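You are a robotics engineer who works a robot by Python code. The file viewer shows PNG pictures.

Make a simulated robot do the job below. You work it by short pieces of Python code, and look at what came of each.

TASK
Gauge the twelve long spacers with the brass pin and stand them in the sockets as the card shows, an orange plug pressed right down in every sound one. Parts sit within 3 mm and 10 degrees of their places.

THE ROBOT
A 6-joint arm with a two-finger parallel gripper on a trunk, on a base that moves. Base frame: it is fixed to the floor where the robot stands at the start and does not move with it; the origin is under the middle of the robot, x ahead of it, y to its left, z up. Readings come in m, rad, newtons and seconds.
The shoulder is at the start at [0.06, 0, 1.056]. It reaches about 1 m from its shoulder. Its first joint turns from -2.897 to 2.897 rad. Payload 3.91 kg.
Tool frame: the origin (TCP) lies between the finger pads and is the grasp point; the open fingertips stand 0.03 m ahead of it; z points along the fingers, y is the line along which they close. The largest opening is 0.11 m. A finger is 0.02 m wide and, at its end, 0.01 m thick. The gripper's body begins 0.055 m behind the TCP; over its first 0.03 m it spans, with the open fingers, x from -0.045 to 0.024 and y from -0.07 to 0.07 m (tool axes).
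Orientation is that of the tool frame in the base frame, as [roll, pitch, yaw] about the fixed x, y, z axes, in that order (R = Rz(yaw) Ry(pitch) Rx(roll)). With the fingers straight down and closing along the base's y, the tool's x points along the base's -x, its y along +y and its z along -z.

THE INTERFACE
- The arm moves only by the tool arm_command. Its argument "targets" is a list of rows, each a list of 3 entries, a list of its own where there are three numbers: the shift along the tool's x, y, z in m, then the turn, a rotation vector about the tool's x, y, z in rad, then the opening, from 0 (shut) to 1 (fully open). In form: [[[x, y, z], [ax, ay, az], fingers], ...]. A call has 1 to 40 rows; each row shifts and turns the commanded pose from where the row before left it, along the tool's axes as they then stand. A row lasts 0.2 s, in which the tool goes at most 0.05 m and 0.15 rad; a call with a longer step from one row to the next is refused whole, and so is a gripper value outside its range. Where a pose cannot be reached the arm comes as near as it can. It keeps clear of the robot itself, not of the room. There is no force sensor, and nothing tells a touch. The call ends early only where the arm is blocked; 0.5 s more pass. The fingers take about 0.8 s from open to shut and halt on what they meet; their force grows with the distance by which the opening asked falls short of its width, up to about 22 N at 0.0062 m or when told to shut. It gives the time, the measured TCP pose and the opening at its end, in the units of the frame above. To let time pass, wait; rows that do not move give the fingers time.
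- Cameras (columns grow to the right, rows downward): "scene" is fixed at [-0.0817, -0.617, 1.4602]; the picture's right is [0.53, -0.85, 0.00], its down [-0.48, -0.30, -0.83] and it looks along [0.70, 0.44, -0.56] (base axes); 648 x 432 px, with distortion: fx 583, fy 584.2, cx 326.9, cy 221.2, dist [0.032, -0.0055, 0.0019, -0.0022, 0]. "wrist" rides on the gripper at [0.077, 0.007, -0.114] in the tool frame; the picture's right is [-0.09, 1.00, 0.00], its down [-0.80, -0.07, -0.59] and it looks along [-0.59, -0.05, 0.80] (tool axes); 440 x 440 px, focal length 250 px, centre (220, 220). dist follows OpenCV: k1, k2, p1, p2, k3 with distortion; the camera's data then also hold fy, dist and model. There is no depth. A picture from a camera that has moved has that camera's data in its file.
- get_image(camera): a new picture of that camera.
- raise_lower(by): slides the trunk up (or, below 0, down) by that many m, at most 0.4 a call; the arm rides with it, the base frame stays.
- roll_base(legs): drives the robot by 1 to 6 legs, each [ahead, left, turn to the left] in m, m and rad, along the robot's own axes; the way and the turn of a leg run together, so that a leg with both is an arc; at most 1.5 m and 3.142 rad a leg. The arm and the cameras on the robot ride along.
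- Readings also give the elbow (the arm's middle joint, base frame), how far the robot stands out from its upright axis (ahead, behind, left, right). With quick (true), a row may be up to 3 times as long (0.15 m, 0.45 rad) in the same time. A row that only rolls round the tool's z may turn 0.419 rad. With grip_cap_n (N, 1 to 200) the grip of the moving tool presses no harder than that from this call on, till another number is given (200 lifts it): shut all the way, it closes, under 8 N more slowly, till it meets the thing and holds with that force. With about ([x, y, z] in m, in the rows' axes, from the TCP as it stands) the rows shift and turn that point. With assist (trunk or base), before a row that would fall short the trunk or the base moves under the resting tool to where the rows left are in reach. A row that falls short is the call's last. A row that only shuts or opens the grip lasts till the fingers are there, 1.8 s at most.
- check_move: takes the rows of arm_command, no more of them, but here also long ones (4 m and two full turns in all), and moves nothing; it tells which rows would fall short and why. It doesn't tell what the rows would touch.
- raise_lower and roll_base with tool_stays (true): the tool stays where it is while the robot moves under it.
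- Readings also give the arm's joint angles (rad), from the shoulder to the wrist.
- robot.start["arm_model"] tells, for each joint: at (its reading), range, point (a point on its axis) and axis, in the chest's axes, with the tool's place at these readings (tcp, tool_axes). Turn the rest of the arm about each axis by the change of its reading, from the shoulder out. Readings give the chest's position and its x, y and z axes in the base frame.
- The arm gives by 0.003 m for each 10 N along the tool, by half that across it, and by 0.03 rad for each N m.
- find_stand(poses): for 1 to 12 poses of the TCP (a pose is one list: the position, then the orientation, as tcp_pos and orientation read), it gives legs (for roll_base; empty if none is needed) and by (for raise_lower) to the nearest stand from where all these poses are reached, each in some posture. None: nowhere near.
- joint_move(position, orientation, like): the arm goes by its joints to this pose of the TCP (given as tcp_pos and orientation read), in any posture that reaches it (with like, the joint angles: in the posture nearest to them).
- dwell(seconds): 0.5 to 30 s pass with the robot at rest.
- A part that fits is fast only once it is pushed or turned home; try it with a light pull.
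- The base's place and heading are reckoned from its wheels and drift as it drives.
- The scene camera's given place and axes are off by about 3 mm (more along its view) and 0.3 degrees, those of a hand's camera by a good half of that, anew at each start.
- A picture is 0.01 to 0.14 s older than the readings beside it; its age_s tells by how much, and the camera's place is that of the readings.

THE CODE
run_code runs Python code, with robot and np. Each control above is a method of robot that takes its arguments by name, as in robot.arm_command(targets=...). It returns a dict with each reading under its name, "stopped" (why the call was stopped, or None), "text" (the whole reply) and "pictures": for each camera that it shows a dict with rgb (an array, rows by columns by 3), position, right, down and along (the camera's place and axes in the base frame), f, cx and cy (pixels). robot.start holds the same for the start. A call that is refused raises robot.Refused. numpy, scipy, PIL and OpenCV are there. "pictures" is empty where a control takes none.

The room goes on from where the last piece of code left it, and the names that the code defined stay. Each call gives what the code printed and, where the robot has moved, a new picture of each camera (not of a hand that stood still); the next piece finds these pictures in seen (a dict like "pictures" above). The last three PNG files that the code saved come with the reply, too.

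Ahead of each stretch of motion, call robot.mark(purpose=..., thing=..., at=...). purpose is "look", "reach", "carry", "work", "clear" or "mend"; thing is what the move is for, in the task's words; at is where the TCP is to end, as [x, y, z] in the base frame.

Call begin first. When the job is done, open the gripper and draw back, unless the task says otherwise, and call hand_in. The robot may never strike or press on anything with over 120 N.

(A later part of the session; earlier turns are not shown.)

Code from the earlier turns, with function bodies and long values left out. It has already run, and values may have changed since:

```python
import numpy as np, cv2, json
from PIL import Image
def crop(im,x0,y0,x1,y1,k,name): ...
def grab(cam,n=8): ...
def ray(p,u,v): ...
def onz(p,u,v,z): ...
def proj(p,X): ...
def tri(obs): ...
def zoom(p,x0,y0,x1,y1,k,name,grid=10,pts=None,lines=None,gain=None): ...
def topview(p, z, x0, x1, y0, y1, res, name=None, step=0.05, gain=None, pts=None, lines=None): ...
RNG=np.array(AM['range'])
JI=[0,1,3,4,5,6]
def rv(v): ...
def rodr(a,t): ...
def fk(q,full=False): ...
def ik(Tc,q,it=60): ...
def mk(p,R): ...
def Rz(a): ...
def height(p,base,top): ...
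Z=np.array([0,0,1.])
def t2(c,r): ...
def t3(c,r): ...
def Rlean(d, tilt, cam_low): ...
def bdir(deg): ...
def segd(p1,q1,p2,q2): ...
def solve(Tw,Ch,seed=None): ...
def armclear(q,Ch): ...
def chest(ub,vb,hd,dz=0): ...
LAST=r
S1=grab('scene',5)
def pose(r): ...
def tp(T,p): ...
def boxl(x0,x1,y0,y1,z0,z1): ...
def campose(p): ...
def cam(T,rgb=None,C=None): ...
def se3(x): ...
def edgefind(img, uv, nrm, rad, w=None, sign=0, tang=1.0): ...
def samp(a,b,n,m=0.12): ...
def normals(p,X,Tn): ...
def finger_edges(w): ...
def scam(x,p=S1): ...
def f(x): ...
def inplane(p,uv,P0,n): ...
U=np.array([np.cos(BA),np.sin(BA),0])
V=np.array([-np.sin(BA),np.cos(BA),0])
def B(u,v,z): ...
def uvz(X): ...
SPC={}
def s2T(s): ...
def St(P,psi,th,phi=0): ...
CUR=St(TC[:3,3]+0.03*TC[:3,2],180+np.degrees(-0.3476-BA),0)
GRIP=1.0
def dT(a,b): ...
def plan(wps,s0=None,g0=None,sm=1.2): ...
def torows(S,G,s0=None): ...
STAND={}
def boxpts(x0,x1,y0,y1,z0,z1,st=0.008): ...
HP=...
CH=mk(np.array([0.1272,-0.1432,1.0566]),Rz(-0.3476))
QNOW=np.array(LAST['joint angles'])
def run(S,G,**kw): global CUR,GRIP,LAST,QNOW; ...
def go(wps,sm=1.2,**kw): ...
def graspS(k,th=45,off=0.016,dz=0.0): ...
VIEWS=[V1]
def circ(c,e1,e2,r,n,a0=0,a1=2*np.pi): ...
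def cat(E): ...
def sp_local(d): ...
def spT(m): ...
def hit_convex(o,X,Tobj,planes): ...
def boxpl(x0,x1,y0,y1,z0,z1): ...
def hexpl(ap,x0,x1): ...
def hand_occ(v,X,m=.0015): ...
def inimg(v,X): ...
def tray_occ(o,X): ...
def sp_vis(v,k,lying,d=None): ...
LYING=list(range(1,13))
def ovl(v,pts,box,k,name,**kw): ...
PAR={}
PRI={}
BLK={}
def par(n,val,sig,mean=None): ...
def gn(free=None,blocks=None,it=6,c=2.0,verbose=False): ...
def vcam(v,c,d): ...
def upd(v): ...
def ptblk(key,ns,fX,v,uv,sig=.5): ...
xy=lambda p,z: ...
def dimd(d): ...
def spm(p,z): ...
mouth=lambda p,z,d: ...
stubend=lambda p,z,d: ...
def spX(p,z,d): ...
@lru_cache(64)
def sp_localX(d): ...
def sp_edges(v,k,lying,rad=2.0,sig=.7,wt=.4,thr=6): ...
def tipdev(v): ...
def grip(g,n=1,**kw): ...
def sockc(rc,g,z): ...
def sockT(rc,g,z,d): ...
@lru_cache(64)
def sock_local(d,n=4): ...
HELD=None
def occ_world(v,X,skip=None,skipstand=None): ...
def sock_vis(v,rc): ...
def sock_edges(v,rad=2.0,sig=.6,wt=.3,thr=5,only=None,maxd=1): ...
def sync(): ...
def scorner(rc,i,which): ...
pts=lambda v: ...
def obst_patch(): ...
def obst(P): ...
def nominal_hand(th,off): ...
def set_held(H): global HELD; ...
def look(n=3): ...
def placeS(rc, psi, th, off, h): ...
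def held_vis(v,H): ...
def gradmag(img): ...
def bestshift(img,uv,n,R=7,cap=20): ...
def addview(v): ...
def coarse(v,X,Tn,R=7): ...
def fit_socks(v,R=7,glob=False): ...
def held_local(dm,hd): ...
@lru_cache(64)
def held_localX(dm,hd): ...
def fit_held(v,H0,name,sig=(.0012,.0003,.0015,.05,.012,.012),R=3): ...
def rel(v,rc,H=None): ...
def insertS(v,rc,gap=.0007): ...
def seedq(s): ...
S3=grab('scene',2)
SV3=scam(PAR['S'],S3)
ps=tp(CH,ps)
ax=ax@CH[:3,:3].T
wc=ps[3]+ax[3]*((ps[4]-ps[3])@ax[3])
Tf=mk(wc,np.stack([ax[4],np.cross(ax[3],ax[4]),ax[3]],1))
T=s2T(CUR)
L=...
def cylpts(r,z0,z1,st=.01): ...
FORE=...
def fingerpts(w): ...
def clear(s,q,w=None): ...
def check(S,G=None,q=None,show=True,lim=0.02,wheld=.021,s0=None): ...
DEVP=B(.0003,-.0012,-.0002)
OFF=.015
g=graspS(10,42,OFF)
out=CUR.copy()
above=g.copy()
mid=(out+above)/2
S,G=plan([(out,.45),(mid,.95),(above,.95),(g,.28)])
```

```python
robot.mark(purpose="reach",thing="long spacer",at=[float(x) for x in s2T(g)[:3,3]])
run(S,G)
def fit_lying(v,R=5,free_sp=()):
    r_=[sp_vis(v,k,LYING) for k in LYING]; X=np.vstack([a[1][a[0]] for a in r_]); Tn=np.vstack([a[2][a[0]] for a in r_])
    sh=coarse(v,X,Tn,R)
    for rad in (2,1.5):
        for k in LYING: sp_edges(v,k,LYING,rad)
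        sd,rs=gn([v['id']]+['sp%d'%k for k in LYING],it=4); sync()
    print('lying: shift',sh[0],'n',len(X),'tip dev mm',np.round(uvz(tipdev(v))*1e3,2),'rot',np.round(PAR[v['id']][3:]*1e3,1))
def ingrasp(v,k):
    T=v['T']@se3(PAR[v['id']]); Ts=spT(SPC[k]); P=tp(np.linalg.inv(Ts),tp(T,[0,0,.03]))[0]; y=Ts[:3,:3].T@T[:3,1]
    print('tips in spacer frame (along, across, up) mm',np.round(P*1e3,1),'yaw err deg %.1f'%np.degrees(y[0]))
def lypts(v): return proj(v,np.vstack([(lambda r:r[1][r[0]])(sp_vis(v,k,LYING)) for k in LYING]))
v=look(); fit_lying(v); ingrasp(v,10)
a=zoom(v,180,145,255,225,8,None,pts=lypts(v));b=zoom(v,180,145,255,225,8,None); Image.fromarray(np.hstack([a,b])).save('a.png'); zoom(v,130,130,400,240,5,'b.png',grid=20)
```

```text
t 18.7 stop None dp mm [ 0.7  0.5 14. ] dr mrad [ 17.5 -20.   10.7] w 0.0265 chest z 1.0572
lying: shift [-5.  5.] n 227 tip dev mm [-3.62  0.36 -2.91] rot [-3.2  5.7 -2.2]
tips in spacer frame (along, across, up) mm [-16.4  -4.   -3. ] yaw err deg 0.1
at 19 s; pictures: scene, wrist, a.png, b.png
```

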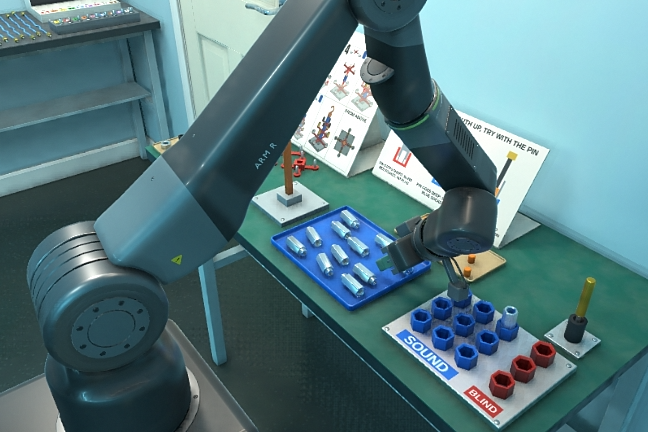

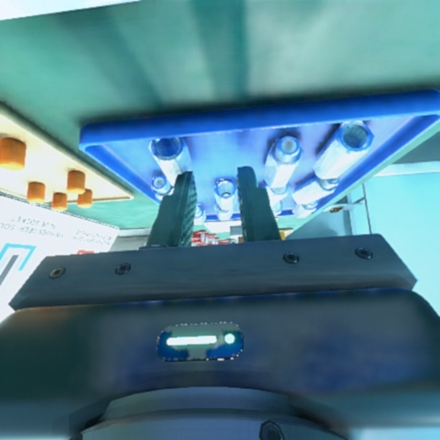

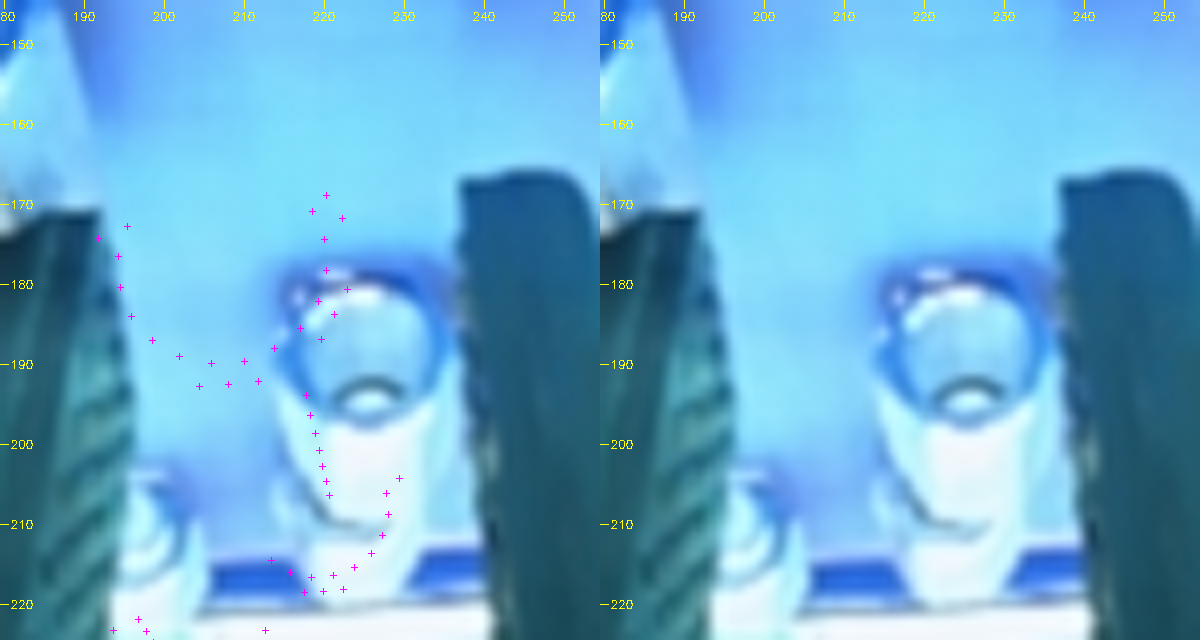

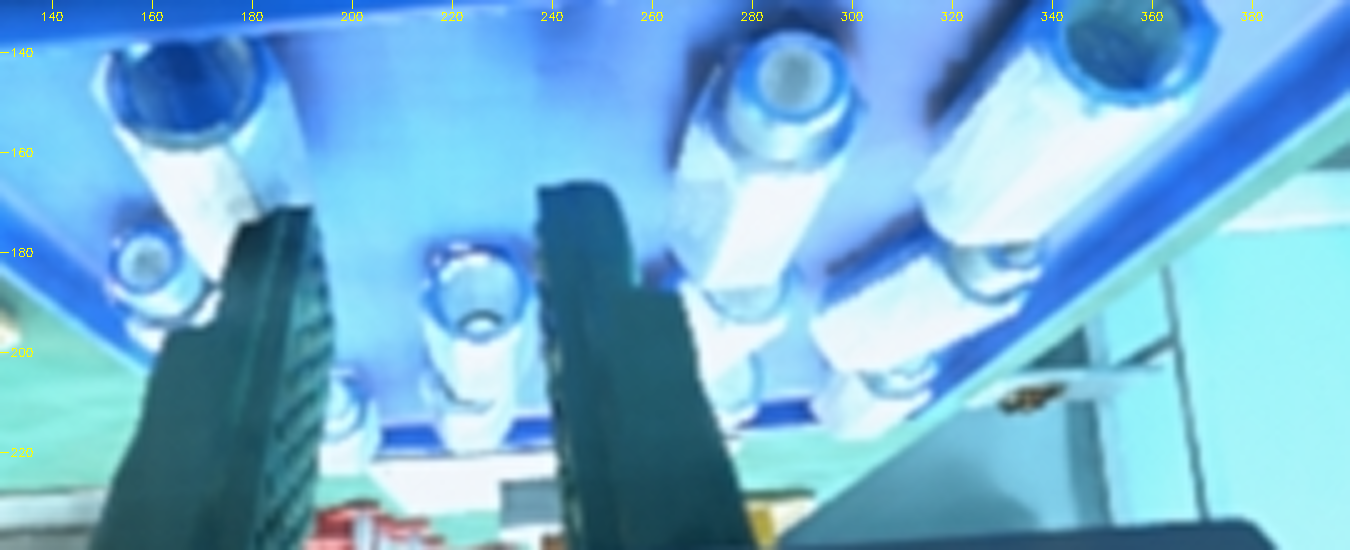

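```python
V8=VIEWS[-1]
for k in [k for k in BLK if k.endswith('_'+V8['id'])]: BLK.pop(k)
S4=grab('scene',2)
ims=[zoom(s_,340,225,440,305,6,None) for s_ in (S1,S3,S4)]
Image.fromarray(np.hstack(ims)).save('a.png')
print(LAST['text'])
for s in S: print(np.round(uvz(s[:3]),4),np.round(s[3:],1))
print(uvz(SPC[10][:3]),SPC[10][3])
```

```text
t: 18.7
tcp_pos: [0.652, -0.2857, 0.8486]
orientation: [-3.115, 0.751, -1.928]
width: 0.0265
joint angles: [0.117, 0.979, 0.0, 1.459, 0.934, 1.012, -2.307]
elbow: [0.4752, -0.3104, 1.3386]
joints allow a turn about the tool's z of: [5.236, -0.698]
trunk travel left (down, up): [-0.471, 0.069]
robot x, y, heading: [0.1243, -0.1429, -0.35]
stands out: [0.636, 0.28, 0.28, 0.28]
chest position: [0.1256, -0.1436, 1.0572]
chest axes: [[0.9404, -0.3401, 0.0011], [0.3401, 0.9404, 0.0001], [-0.0011, 0.0003, 1.0]]
[ 0.7469 -0.2547  0.8455] [270. -48.   0.]
[ 0.7469 -0.2465  0.8607] [270.  -47.9   0. ]
[ 0.7455 -0.2331  0.871 ] [269.9 -44.4   0. ]
[ 0.7424 -0.215   0.8738] [269.7 -36.9   0. ]
[ 0.7393 -0.1968  0.8763] [269.5 -29.2   0. ]
[ 0.7362 -0.1785  0.8788] [269.4 -21.6   0. ]
[ 0.7331 -0.1603  0.8814] [269.2 -14.    0. ]
[ 0.73   -0.1421  0.8837] [269.   -6.4   0. ]
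[ 0.7269 -0.1238  0.8814] [268.8   1.3   0. ]
[ 0.7239 -0.1056  0.875 ] [268.6   8.9   0. ]
[ 0.7208 -0.0874  0.8686] [268.5  16.5   0. ]
[ 0.7177 -0.0691  0.8622] [268.3  24.2   0. ]
[ 0.7146 -0.0509  0.8559] [268.1  31.8   0. ]
[ 0.7116 -0.0333  0.8492] [267.9  39.1   0. ]
[ 0.7104 -0.0265  0.8388] [267.8  42.    0. ]
[ 0.7104 -0.0265  0.8261] [267.8  42.    0. ]
[ 0.7104 -0.0265  0.8148] [267.8  42.    0. ]
[ 0.7104 -0.0265  0.8123] [267.8  42.    0. ]
[ 0.7102 -0.0427  0.8124] 267.9343862378163
at 19 s; pictures: a.png
```

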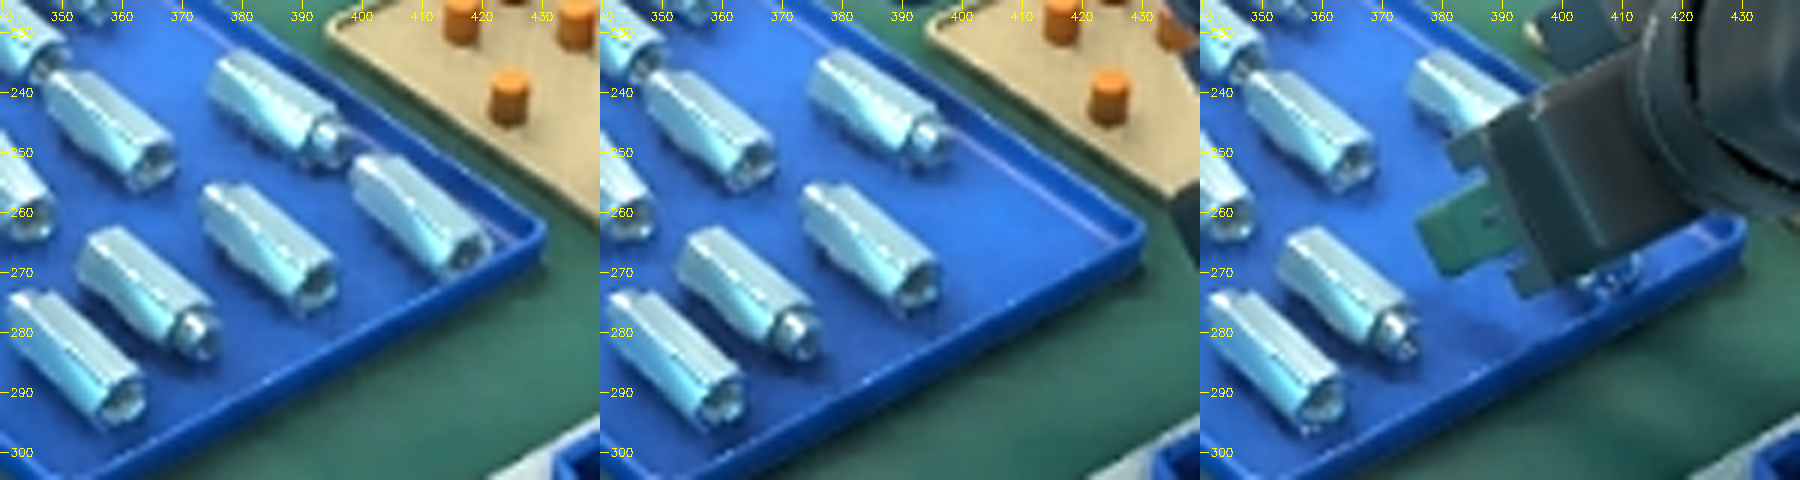

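```python
up=CUR.copy(); up[2]+=.04
robot.mark(purpose="mend",thing="shifted long spacer",at=[float(x) for x in s2T(up)[:3,3]])
go([(up,.4)])
PAR[V8['id']]=np.zeros(6)
sd,rs=gn(it=8); sync()
v=look(); 
zoom(v,120,80,400,230,4,'a.png',grid=20,pts=lypts(v)); zoom(v,130,90,210,180,10,'b.png',grid=5)
```

```text
t 20.0 stop None dp mm [-0.9 -0.4 -1.8] dr mrad [-2.9  3.5  0.8] w 0.0271 chest z 1.0553
at 20 s; pictures: scene, wrist, a.png, b.png
```

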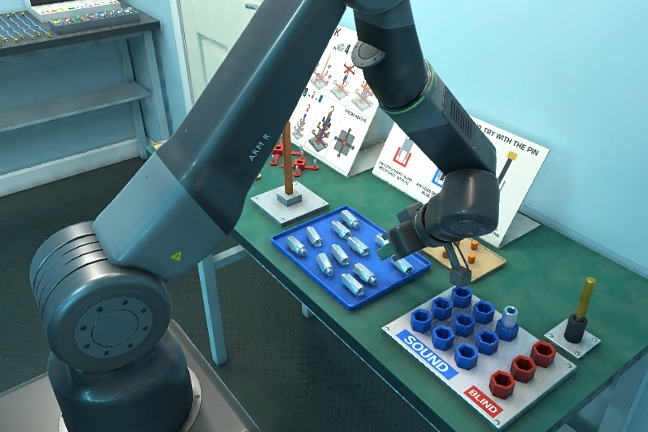

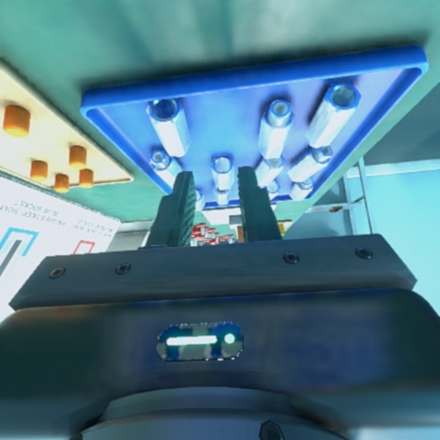

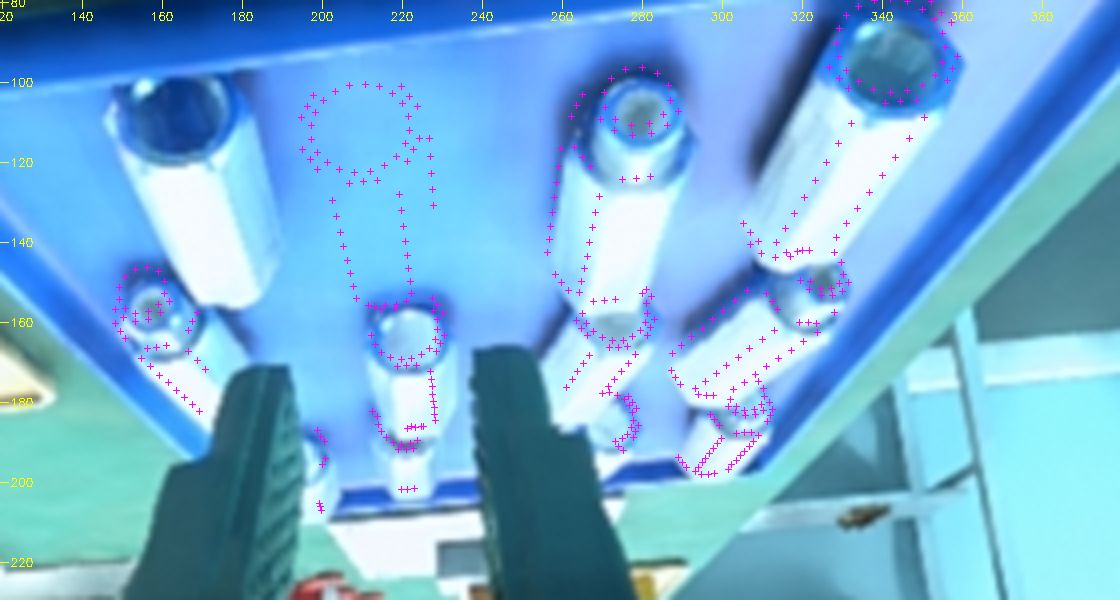

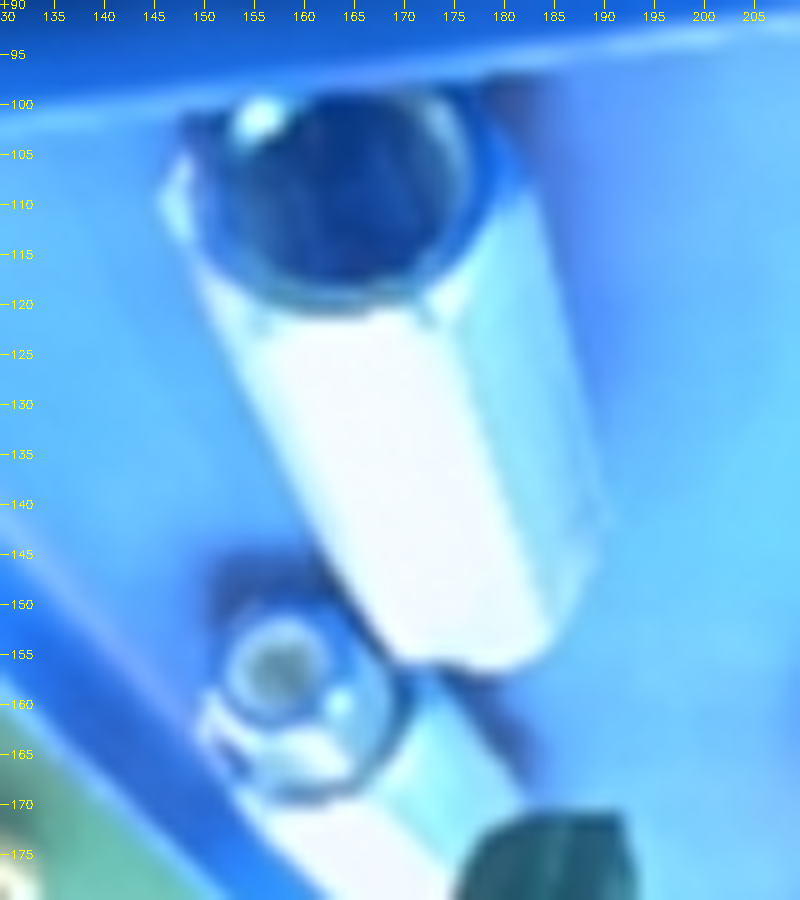

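```python
def forget(k):
    n='sp%d'%k; old=n+'_old%d'%len(VIEWS); PAR[old]=PAR[n].copy(); PRI[old]=PRI[n]
    for key in list(BLK):
        b=BLK[key]
        if n in b[0]: BLK.pop(key); BLK['old%d_'%len(VIEWS)+key+'_']=([old if x==n else x for x in b[0]],)+tuple(b[1:])
forget(10); V9=VIEWS[-1]
LYING.remove(10); fit_lying(V9); LYING.append(10)
m=onz(V9,164.3,107.8,PAR['zsp'][0]); e=onz(V9,176.3,155.5,PAR['zsp'][0]+.009); a=m-e
par('sp10',[m[0],m[1],np.degrees(np.arctan2(a@V,a@U))%360],[.01,.01,10]); sync(); print(uvz(m),PAR['sp10'][2])
fit_lying(V9,R=1); print(uvz(SPC[10][:3]),SPC[10][3])
zoom(V9,130,80,370,200,5,'a.png',grid=20,pts=lypts(V9))
print([np.round(uvz(onz(V9,*q,.814))[:2],4) for q in [(130,101.8),(200,93)]])
```

```text
lying: shift [1.  3.5] n 361 tip dev mm [ 0.67 -0.73 -2.55] rot [-1.6  4.7  1.7]
[ 0.7355 -0.0555  0.8124] 263.37475559844
lying: shift [0.  0.5] n 403 tip dev mm [ 0.67 -0.92 -2.52] rot [-1.7  4.6  1.9]
[ 0.7353 -0.0559  0.8124] 264.03646707499496
[array([ 0.7511, -0.0661]), array([ 0.7128, -0.0659])]
at 20 s; pictures: a.png
```

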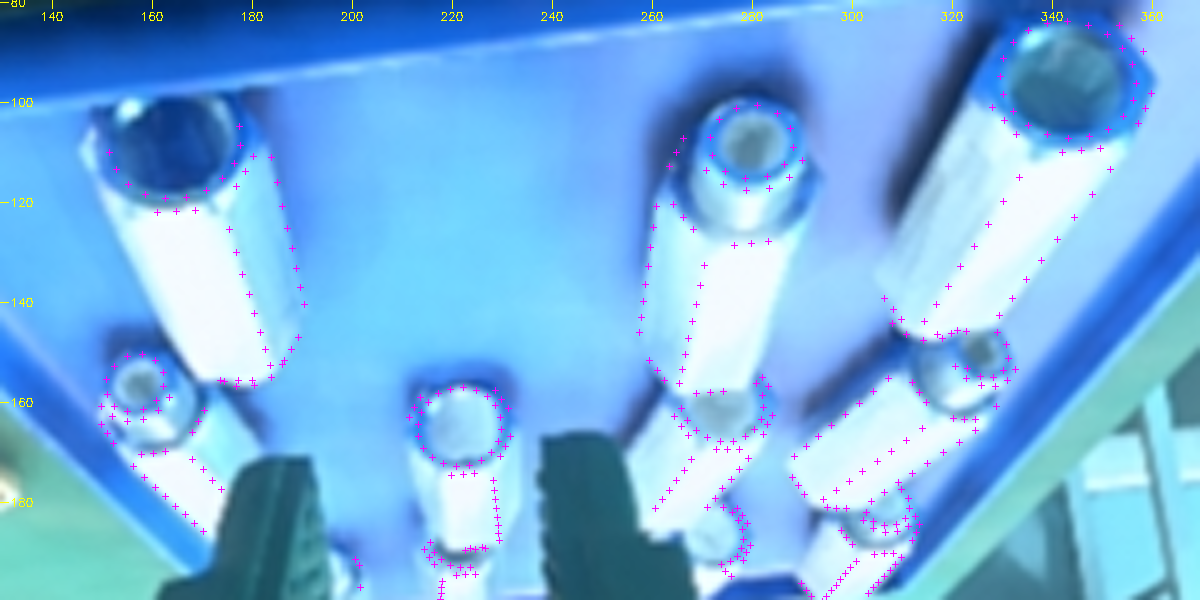

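```python
g=graspS(10,42,OFF); g[:3]-=B(.0005,-.001,-.0002)
above=g.copy(); above[2]+=.028
robot.mark(purpose="reach",thing="long spacer",at=[float(x) for x in s2T(g)[:3,3]])
go([(above,.3),(g,.2)],sm=.8)
v=look(); fit_lying(v); ingrasp(v,10)
def showgrasp(v):
    a=zoom(v,180,145,255,225,8,None,pts=lypts(v));b=zoom(v,180,145,255,225,8,None,gain=1.3); Image.fromarray(np.hstack([a,b])).save('a.png'); zoom(v,110,120,400,240,4,'b.png',grid=20,gain=1.5)
showgrasp(v)
```

```text
t 21.9 stop None dp mm [-1.6  0.5  0.2] dr mrad [-4.1 -0.8 -1. ] w 0.0271 chest z 1.0554
lying: shift [-0.5  0. ] n 265 tip dev mm [-0.5   0.54  0.27] rot [ 0.1  1.3 -0.5]
tips in spacer frame (along, across, up) mm [-16.2  -1.2   0.5] yaw err deg 0.2
at 22 s; pictures: scene, wrist, a.png, b.png
```

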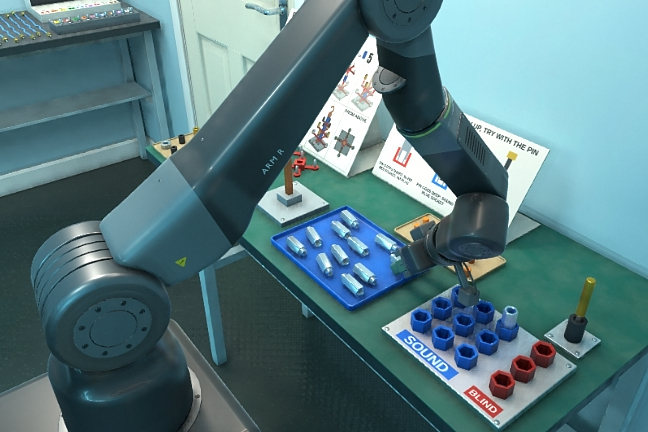

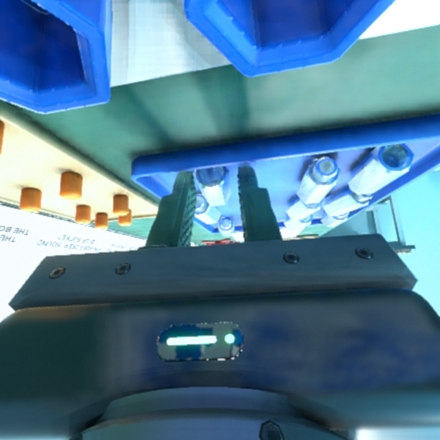

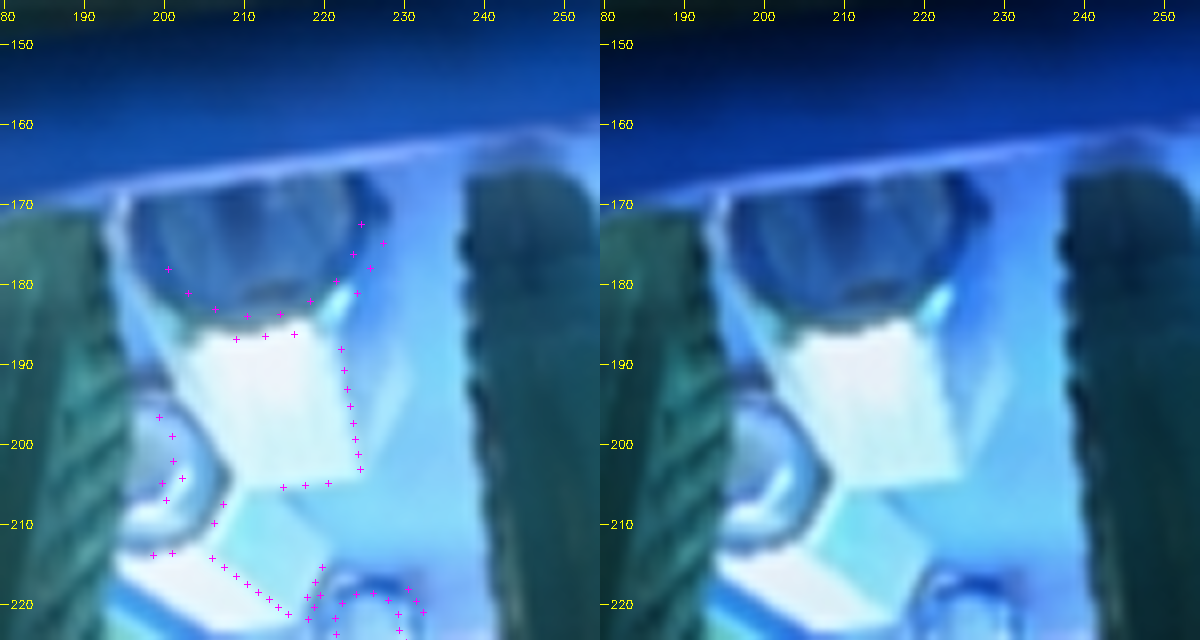

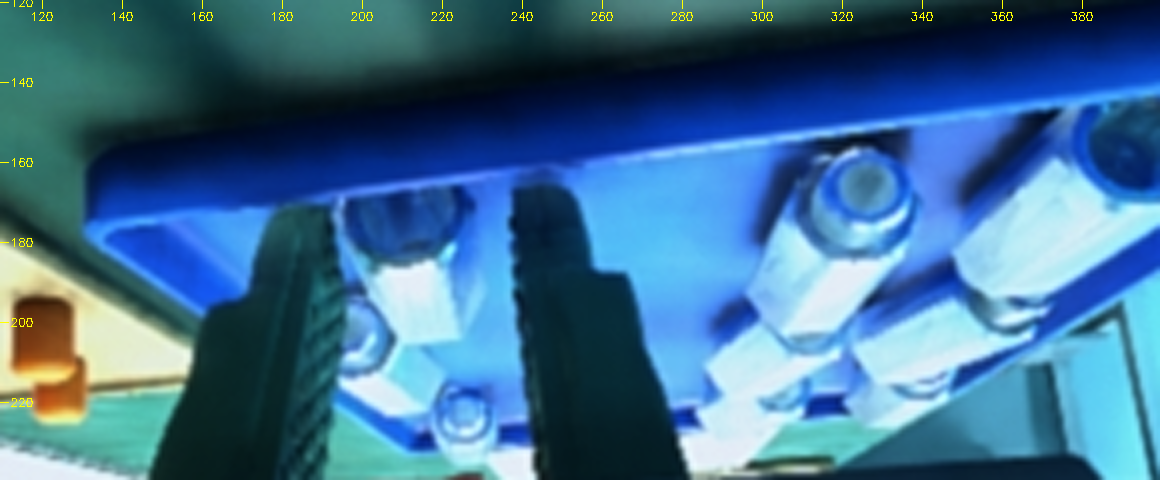

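```python
def carry_plan(k,rc,psi,th,dev=B(-.0003,.0008,0),ztop=.912):
    pre=placeS(rc,psi,th,OFF,.008); pre[:3]-=dev
    up=CUR.copy(); up[2]+=.04
    m2=pre.copy(); m2[2]+=.022; mid=(up+m2)/2; mid[2]=ztop
    return plan([(up,.4),(mid,.9),(m2,.8),(pre,.22)])
def pick(k,th):
    global H0
    grip(0.0); forget(k); LYING.remove(k); H0=nominal_hand(th,OFF); set_held(H0)
    assert 0.0195<LAST['width']<0.022, 'width'
def preinsert(k,rc):
    v=look(); Hf=fit_held(v,H0,'h%d_%d'%(k,len(VIEWS))); set_held(Hf(PAR['h%d_%d'%(k,len(VIEWS))])); v['held']=HELD; fit_socks(v)
    m,b,ax,yaw=rel(v,rc); print('mouth',m.round(2),'hex foot',b.round(2),'axis',ax.round(4),'yaw %.1f'%yaw)
    a=zoom(v,180,135,255,220,8,None,pts=np.vstack([v['heldpts'],pts(v)]));b=zoom(v,180,135,255,220,8,None); Image.fromarray(np.hstack([a,b])).save('a.png'); return v
pick(10,42); rc=(1,2)
S,G=carry_plan(10,rc,270,42); check(S[2:],G[2:])
robot.mark(purpose="carry",thing="long spacer to a blue socket",at=[float(x) for x in s2T(placeS(rc,270,42,OFF,-.022))[:3,3]])
run(S,G); v=preinsert(10,rc)
```

```text
t 22.4 stop None dp mm [-2.5  0.2  1.5] dr mrad [-4.1 -0.  -2.3] w 0.0211 chest z 1.0554
rows 18 ikerr 0.0000 lim 0.77 minq6 0.84 maxdq 0.16 q [-0.08  0.93  0.    1.78 -1.15  0.95 -0.54] {'held/sock': (7, 17), 'fing/stand': (17, 17)}
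t 26.9 stop None dp mm [-0.6  1.6 -0.2] dr mrad [ 1.7  4.4 -0.9] w 0.0212 chest z 1.0554
held: n 52 med px 0.20 mm [ 0.35  0.13 -0.46] deg [-0.94  0.3  -0.67] sd [ 0.8  0.1  0.3 24.2  7.4  8.5]
sockets: shift [-0.5 -3. ] n 160 med px 0.12 tip dev mm [-0.23  2.11 -1.16] rot [-0.  -2.5 -1.3]
mouth [ 0.08  0.76 57.18] hex foot [ 0.53  1.08 15.18] axis [-0.0108 -0.0077  0.9999] yaw 89.1
at 27 s; pictures: scene, wrist, a.png
```

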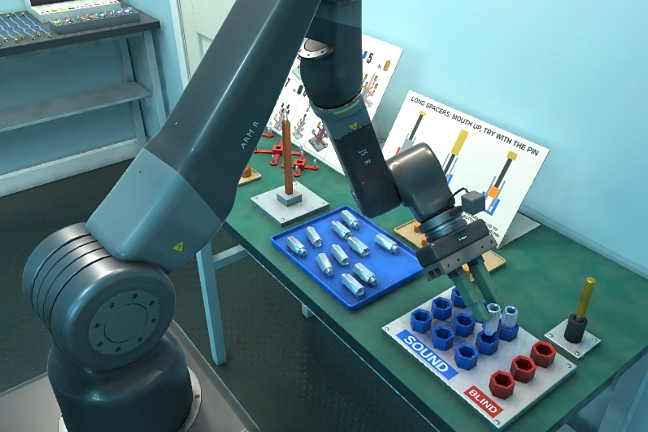

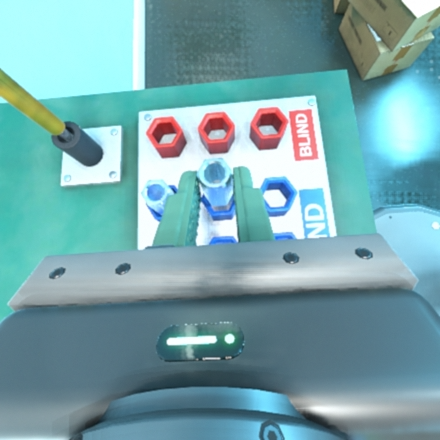

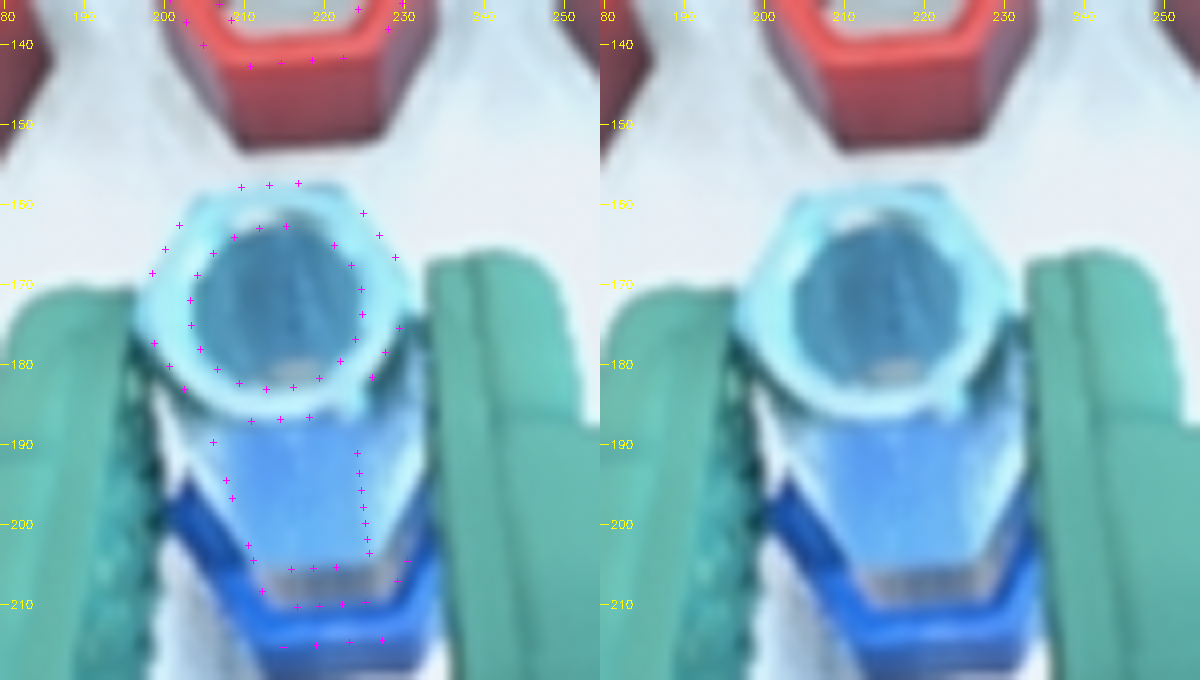

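```python
def insert(v,k,rc):
    s1,s2=insertS(v,rc,gap=.0004); go([(s1,.12),(s2,.18)],sm=.8)
    w=look(2); PAR[w['id']]=PAR[v['id']].copy(); upd(w); fit_socks(w); m,b,ax,yaw=rel(w,rc); print('seated: mouth',m.round(2),'foot',b.round(2))
    assert m[2]<30.2 and np.abs(m[:2]).max()<1.6,'not seated'
    robot.mark(purpose="clear",thing="long spacer in its socket",at=[float(x) for x in s2T(CUR)[:3,3]+[0,0,.03]])
    grip(0.027/0.11); set_held(None); STAND[rc]=k
def reach_plan(k,th,dev=B(0,-.0005,0),h=.035,ztop=.90):
    g=graspS(k,th,OFF); g[:3]-=dev; above=g.copy(); above[2]+=h
    lean=-bdir(CUR[3]); out=CUR.copy(); out[:3]+=.03*Z+.015*lean
    m2=above.copy(); m2[2]+=.02; mid=(out+m2)/2; mid[2]=ztop
    return g,plan([(out,.4),(mid,.9),(m2,.85),(above,.35)])
def pregrasp(k):
    v=look(); fit_lying(v); ingrasp(v,k); zoom(v,130,80,370,230,5,'a.png',grid=20,pts=lypts(v),gain=1.3); return v
insert(v,10,rc)
g,(S,G)=reach_plan(12,42); check(S,G); check([g],[GRIP],check(S,show=False)[0])
robot.mark(purpose="reach",thing="long spacer",at=[float(x) for x in s2T(g)[:3,3]])
run(S,G); v=pregrasp(12)
```

```text
t 28.3 stop None dp mm [-0.8  0.3 -0.4] dr mrad [-2.2  3.1  0.6] w 0.0212 chest z 1.0555
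sockets: shift [0.5 0.5] n 175 med px 0.15 tip dev mm [ 0.33  2.17 -0.18] rot [ 0.1 -0.7 -1.5]
seated: mouth [ 0.27 -0.12 27.86] foot [  0.72   0.12 -14.14]
t 29.1 stop None dp mm [-1.1  0.9 -2.1] dr mrad [ 2.8 -1.1  0.2] w 0.0271 chest z 1.0553
rows 18 ikerr 0.0000 lim 0.62 minq6 0.75 maxdq 0.18 q [ 0.15  0.85  0.    1.7   0.96  0.95 -2.38] {'fing/stand': (3, 0), 'fing/sock': (8, 0), 'fing/lying': (19, 17)}
rows 1 ikerr 0.0000 lim 0.54 minq6 0.91 maxdq 0.09 q [ 0.15  0.94  0.    1.68  1.    0.91 -2.46] {'fing/tray': (-9, 0), 'fing/lying': (1, 0), 'fing/table': (7, 0)}
t 33.0 stop None dp mm [-1.3  0.4  0.2] dr mrad [-2.1 -0.3 -0.1] w 0.0271 chest z 1.0554
lying: shift [ 0.5 -0.5] n 341 tip dev mm [0.56 0.85 0.26] rot [-0.3  3.7  2.3]
tips in spacer frame (along, across, up) mm [-16.5   0.5  35.3] yaw err deg -0.3
at 33 s; pictures: scene, wrist, a.png
```

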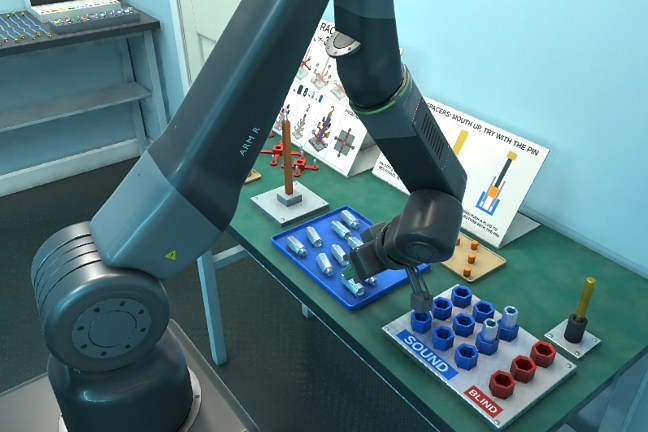

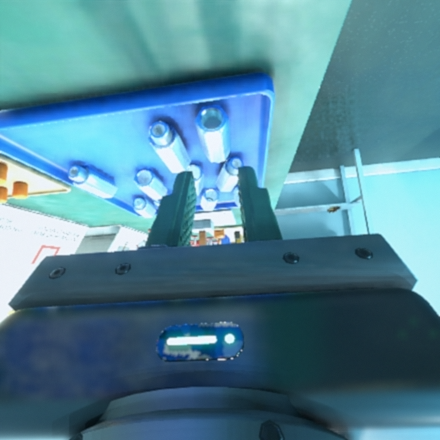

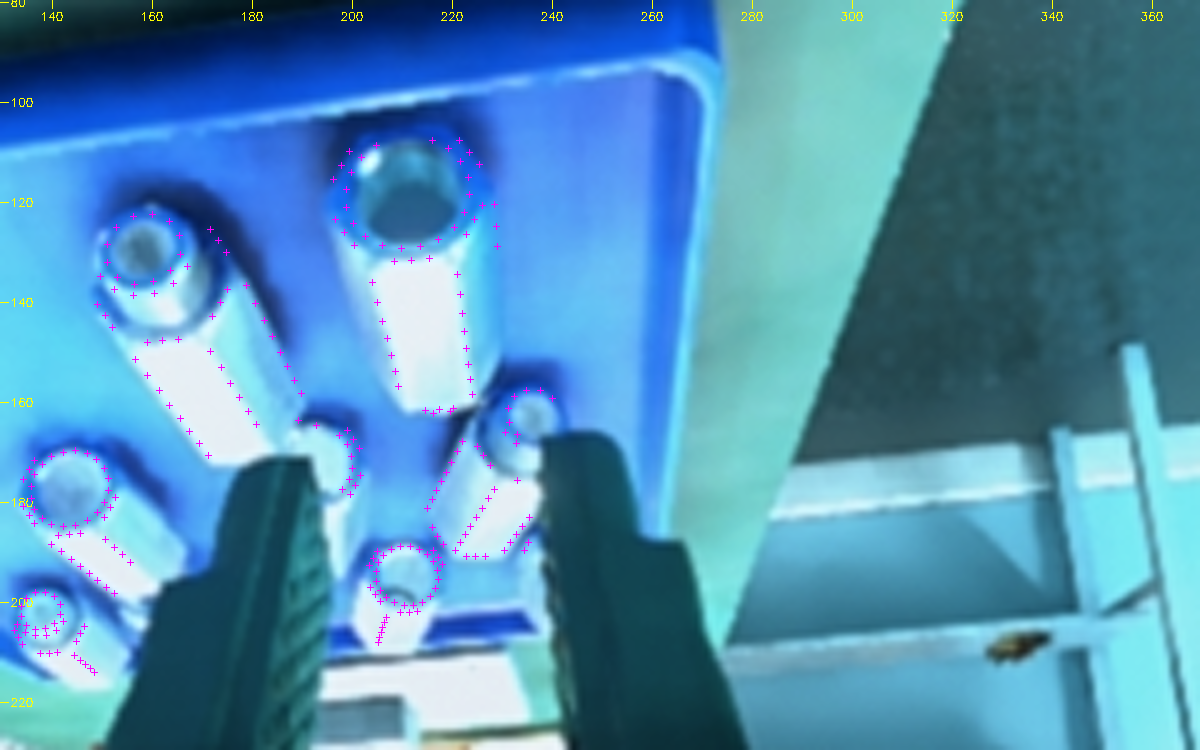

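```python
def descend(v,k,across=0.,up=0.):
    T=v['T']@se3(PAR[v['id']]); Ts=spT(SPC[k]); want=tp(Ts,[-OFF-.0003,across,up])[0]; have=tp(T,[0,0,.03])[0]
    g=CUR.copy(); g[:3]+=want-have; y=Ts[:3,:3].T@T[:3,1]; dpsi=(SPC[k][3]-CUR[3]+180)%360-180
    if abs(dpsi)>.7: g[3]+=dpsi
    m=g.copy(); m[2]+=.02
    go([(m,.22),(g,.2)],sm=.8)
    w=look(2); PAR[w['id']]=PAR[v['id']].copy(); upd(w); fit_lying(w); ingrasp(w,k); showgrasp(w); return w
w=descend(v,12)
```

```text
t 34.4 stop None dp mm [-1.7  1.4 -1.2] dr mrad [-3.   0.6  0.7] w 0.0271 chest z 1.0554
lying: shift [-0.5  0.5] n 196 tip dev mm [ 0.11  0.62 -0.31] rot [-1.   4.6  3.4]
tips in spacer frame (along, across, up) mm [-15.1  -0.4  -0.6] yaw err deg -0.4
at 34 s; pictures: scene, wrist, a.png, b.png
```

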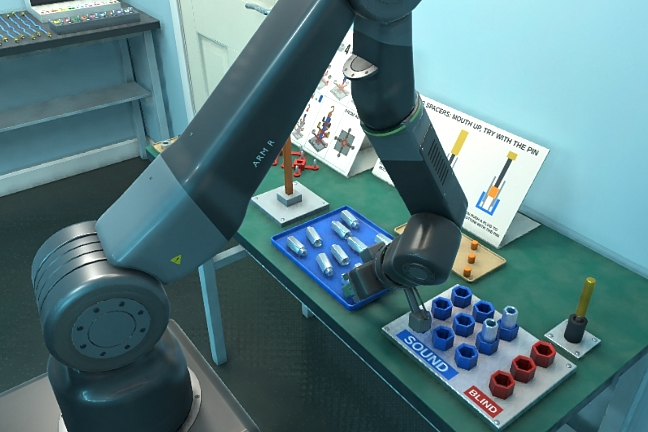

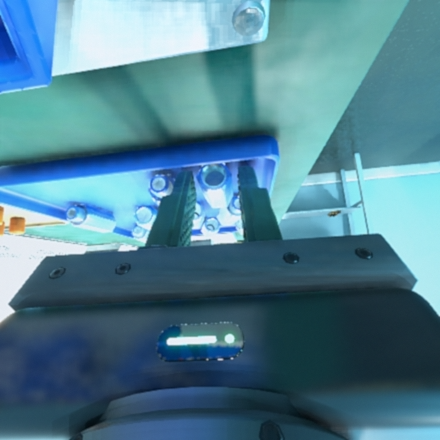

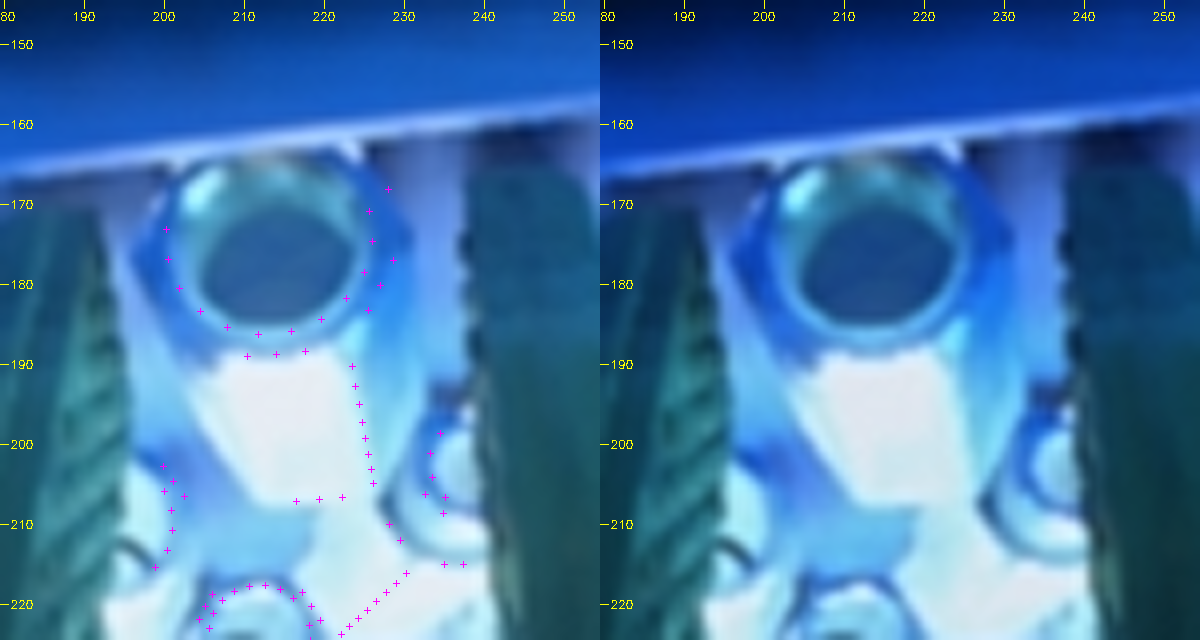

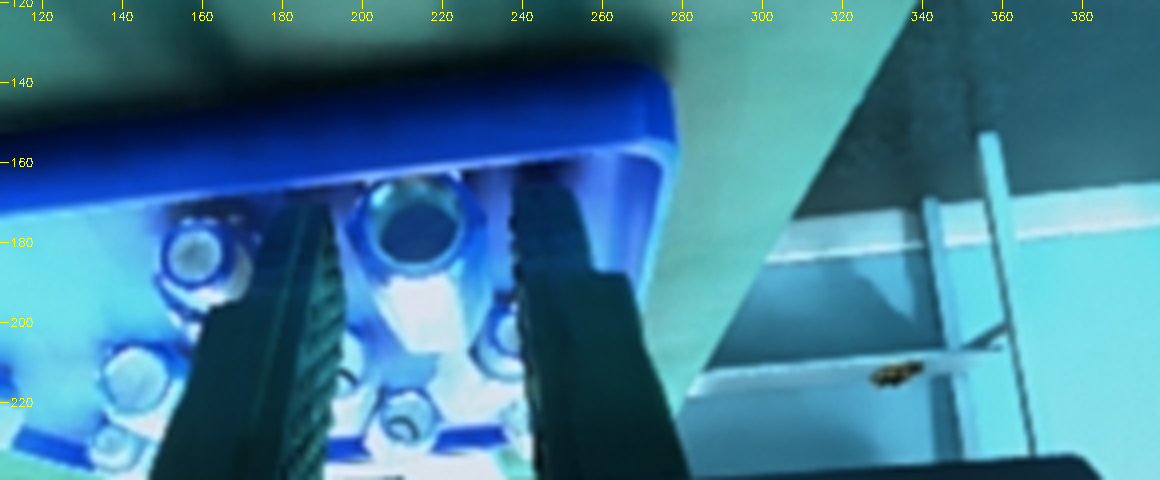

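```python
def carry_plan(k,rc,psi,th,dev=B(0,.0016,0),ztop=.912,f=.5,h2=.022,lift=.04):
    pre=placeS(rc,psi,th,OFF,.008); pre[:3]-=dev
    up=CUR.copy(); up[2]+=lift
    m2=pre.copy(); m2[2]+=h2; mid=up+(m2-up)*f; mid[2]=ztop
    return plan([(up,.4),(mid,.9),(m2,.8),(pre,.25)])
pick(12,42); rc=(2,3)
S,G=carry_plan(12,rc,270,42,ztop=.93,f=.6,h2=.045); q,best,_=check(S[2:],G[2:],lim=.03); check([placeS(rc,270,42,OFF,-.022)],[0],q)
assert best['held/stand']>.015
robot.mark(purpose="carry",thing="long spacer to a red socket",at=[float(x) for x in s2T(placeS(rc,270,42,OFF,-.022))[:3,3]])
run(S,G); v=preinsert(12,rc)
```

```text
t 35.0 stop None dp mm [-2.   1.1 -0.3] dr mrad [-3.   0.6 -0.3] w 0.0213 chest z 1.0554
rows 19 ikerr 0.0000 lim 0.54 minq6 0.83 maxdq 0.17 q [ 0.06  0.98  0.    1.63 -1.18  0.93 -0.69] {'held/sock': (7, 18), 'fing/lying': (21, 0), 'held/lying': (23, 0), 'held/tray': (25, 0), 'fing/tray': (27, 0)}
rows 1 ikerr 0.0000 lim 1.02 minq6 0.91 maxdq 0.06 q [ 0.06  1.04  0.    1.62 -1.22  0.91 -0.62] {'held/sock': (-17, 0), 'held/plate': (1, 0), 'fing/sock': (5, 0), 'held/table': (11, 0), 'fing/stand': (17, 0)}
t 39.7 stop None dp mm [-1.3  0.8  0.1] dr mrad [ 3.8 -2.4  7.7] w 0.0213 chest z 1.0554
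held: n 47 med px 0.27 mm [-0.15 -0.    0.99] deg [-0.32  0.18 -0.23] sd [ 0.9  0.1  0.3 24.8  7.5  9.2]
sockets: shift [-2. -4.] n 86 med px 0.18 tip dev mm [-0.57  3.07 -1.25] rot [ 0.6 -2.6 -0.7]
mouth [-0.62  2.39 56.6 ] hex foot [-0.46  2.62 14.6 ] axis [-0.0039 -0.0057  1.    ] yaw 89.7
at 40 s; pictures: scene, wrist, a.png
```

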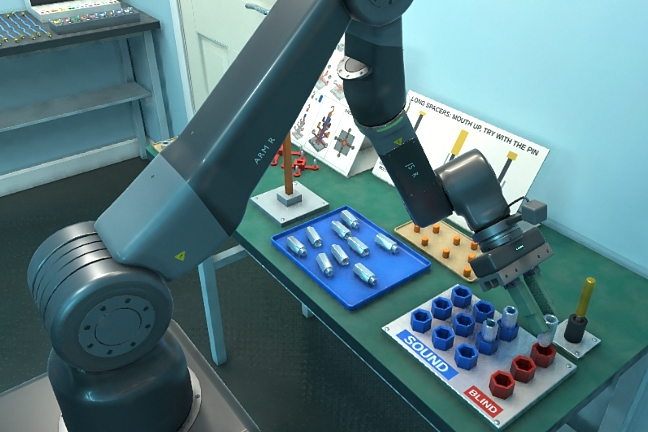

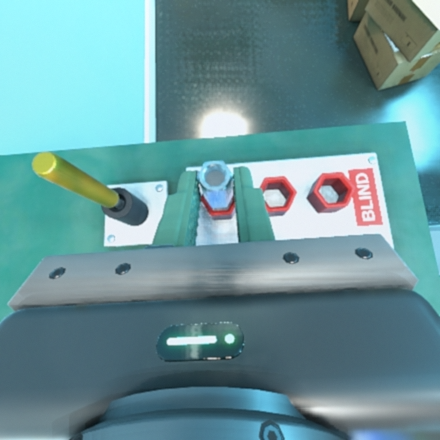

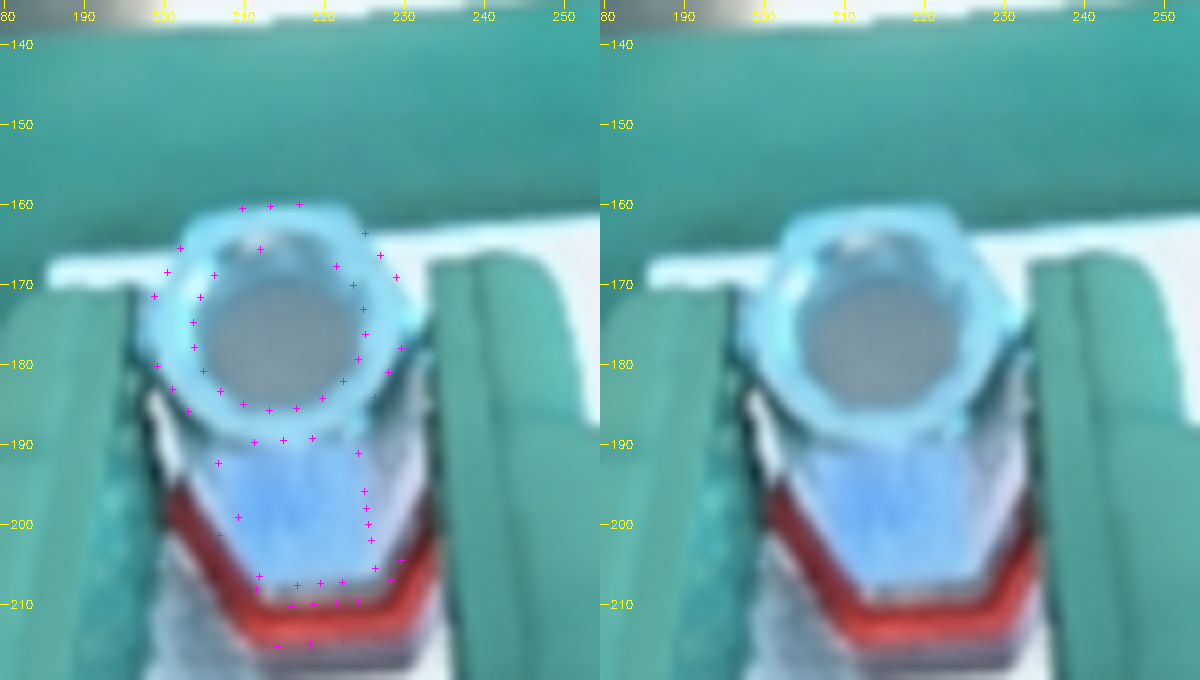

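```python
insert(v,12,rc)
g,(S,G)=reach_plan(6,42,dev=B(.0003,.0005,0),ztop=.915); q,best,_=check(S,G); check([g],[GRIP],q)
assert min(b for k_,b in best.items())>.002
robot.mark(purpose="reach",thing="long spacer",at=[float(x) for x in s2T(g)[:3,3]])
run(S,G); v=pregrasp(6)
```

```text
t 41.1 stop None dp mm [-1.6 -0.5  0.9] dr mrad [ 1.8 -2.4  5.7] w 0.0213 chest z 1.0554
sockets: shift [-1.   1.5] n 96 med px 0.22 tip dev mm [-1.32  2.71  0.64] rot [-0.8 -1.1 -1.4]
seated: mouth [-0.83 -0.49 28.77] foot [ -0.73  -0.31 -13.23]
t 42.1 stop None dp mm [-3.5 -0.3 -0.5] dr mrad [ 1.8  0.4 -0.5] w 0.0267 chest z 1.0554
rows 18 ikerr 0.0000 lim 0.83 minq6 0.85 maxdq 0.18 q [-0.04  0.92  0.    1.49  0.96  0.95 -2.17] {'fing/stand': (3, 0), 'fing/sock': (9, 0), 'fing/lying': (19, 17)}
rows 1 ikerr 0.0000 lim 0.77 minq6 0.92 maxdq 0.08 q [-0.03  0.99  0.    1.47  1.    0.92 -2.24] {'fing/tray': (-9, 0), 'fing/lying': (3, 0), 'fing/table': (7, 0)}
t 46.0 stop None dp mm [-0.   1.2  2. ] dr mrad [ 4.   1.  -0.5] w 0.0267 chest z 1.0554
lying: shift [ 3.5 -3. ] n 371 tip dev mm [2.22 0.28 1.46] rot [ 1.9 -0.6  2.7]
tips in spacer frame (along, across, up) mm [-15.    1.9  36.5] yaw err deg 0.1
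at 46 s; pictures: scene, wrist, a.png
```

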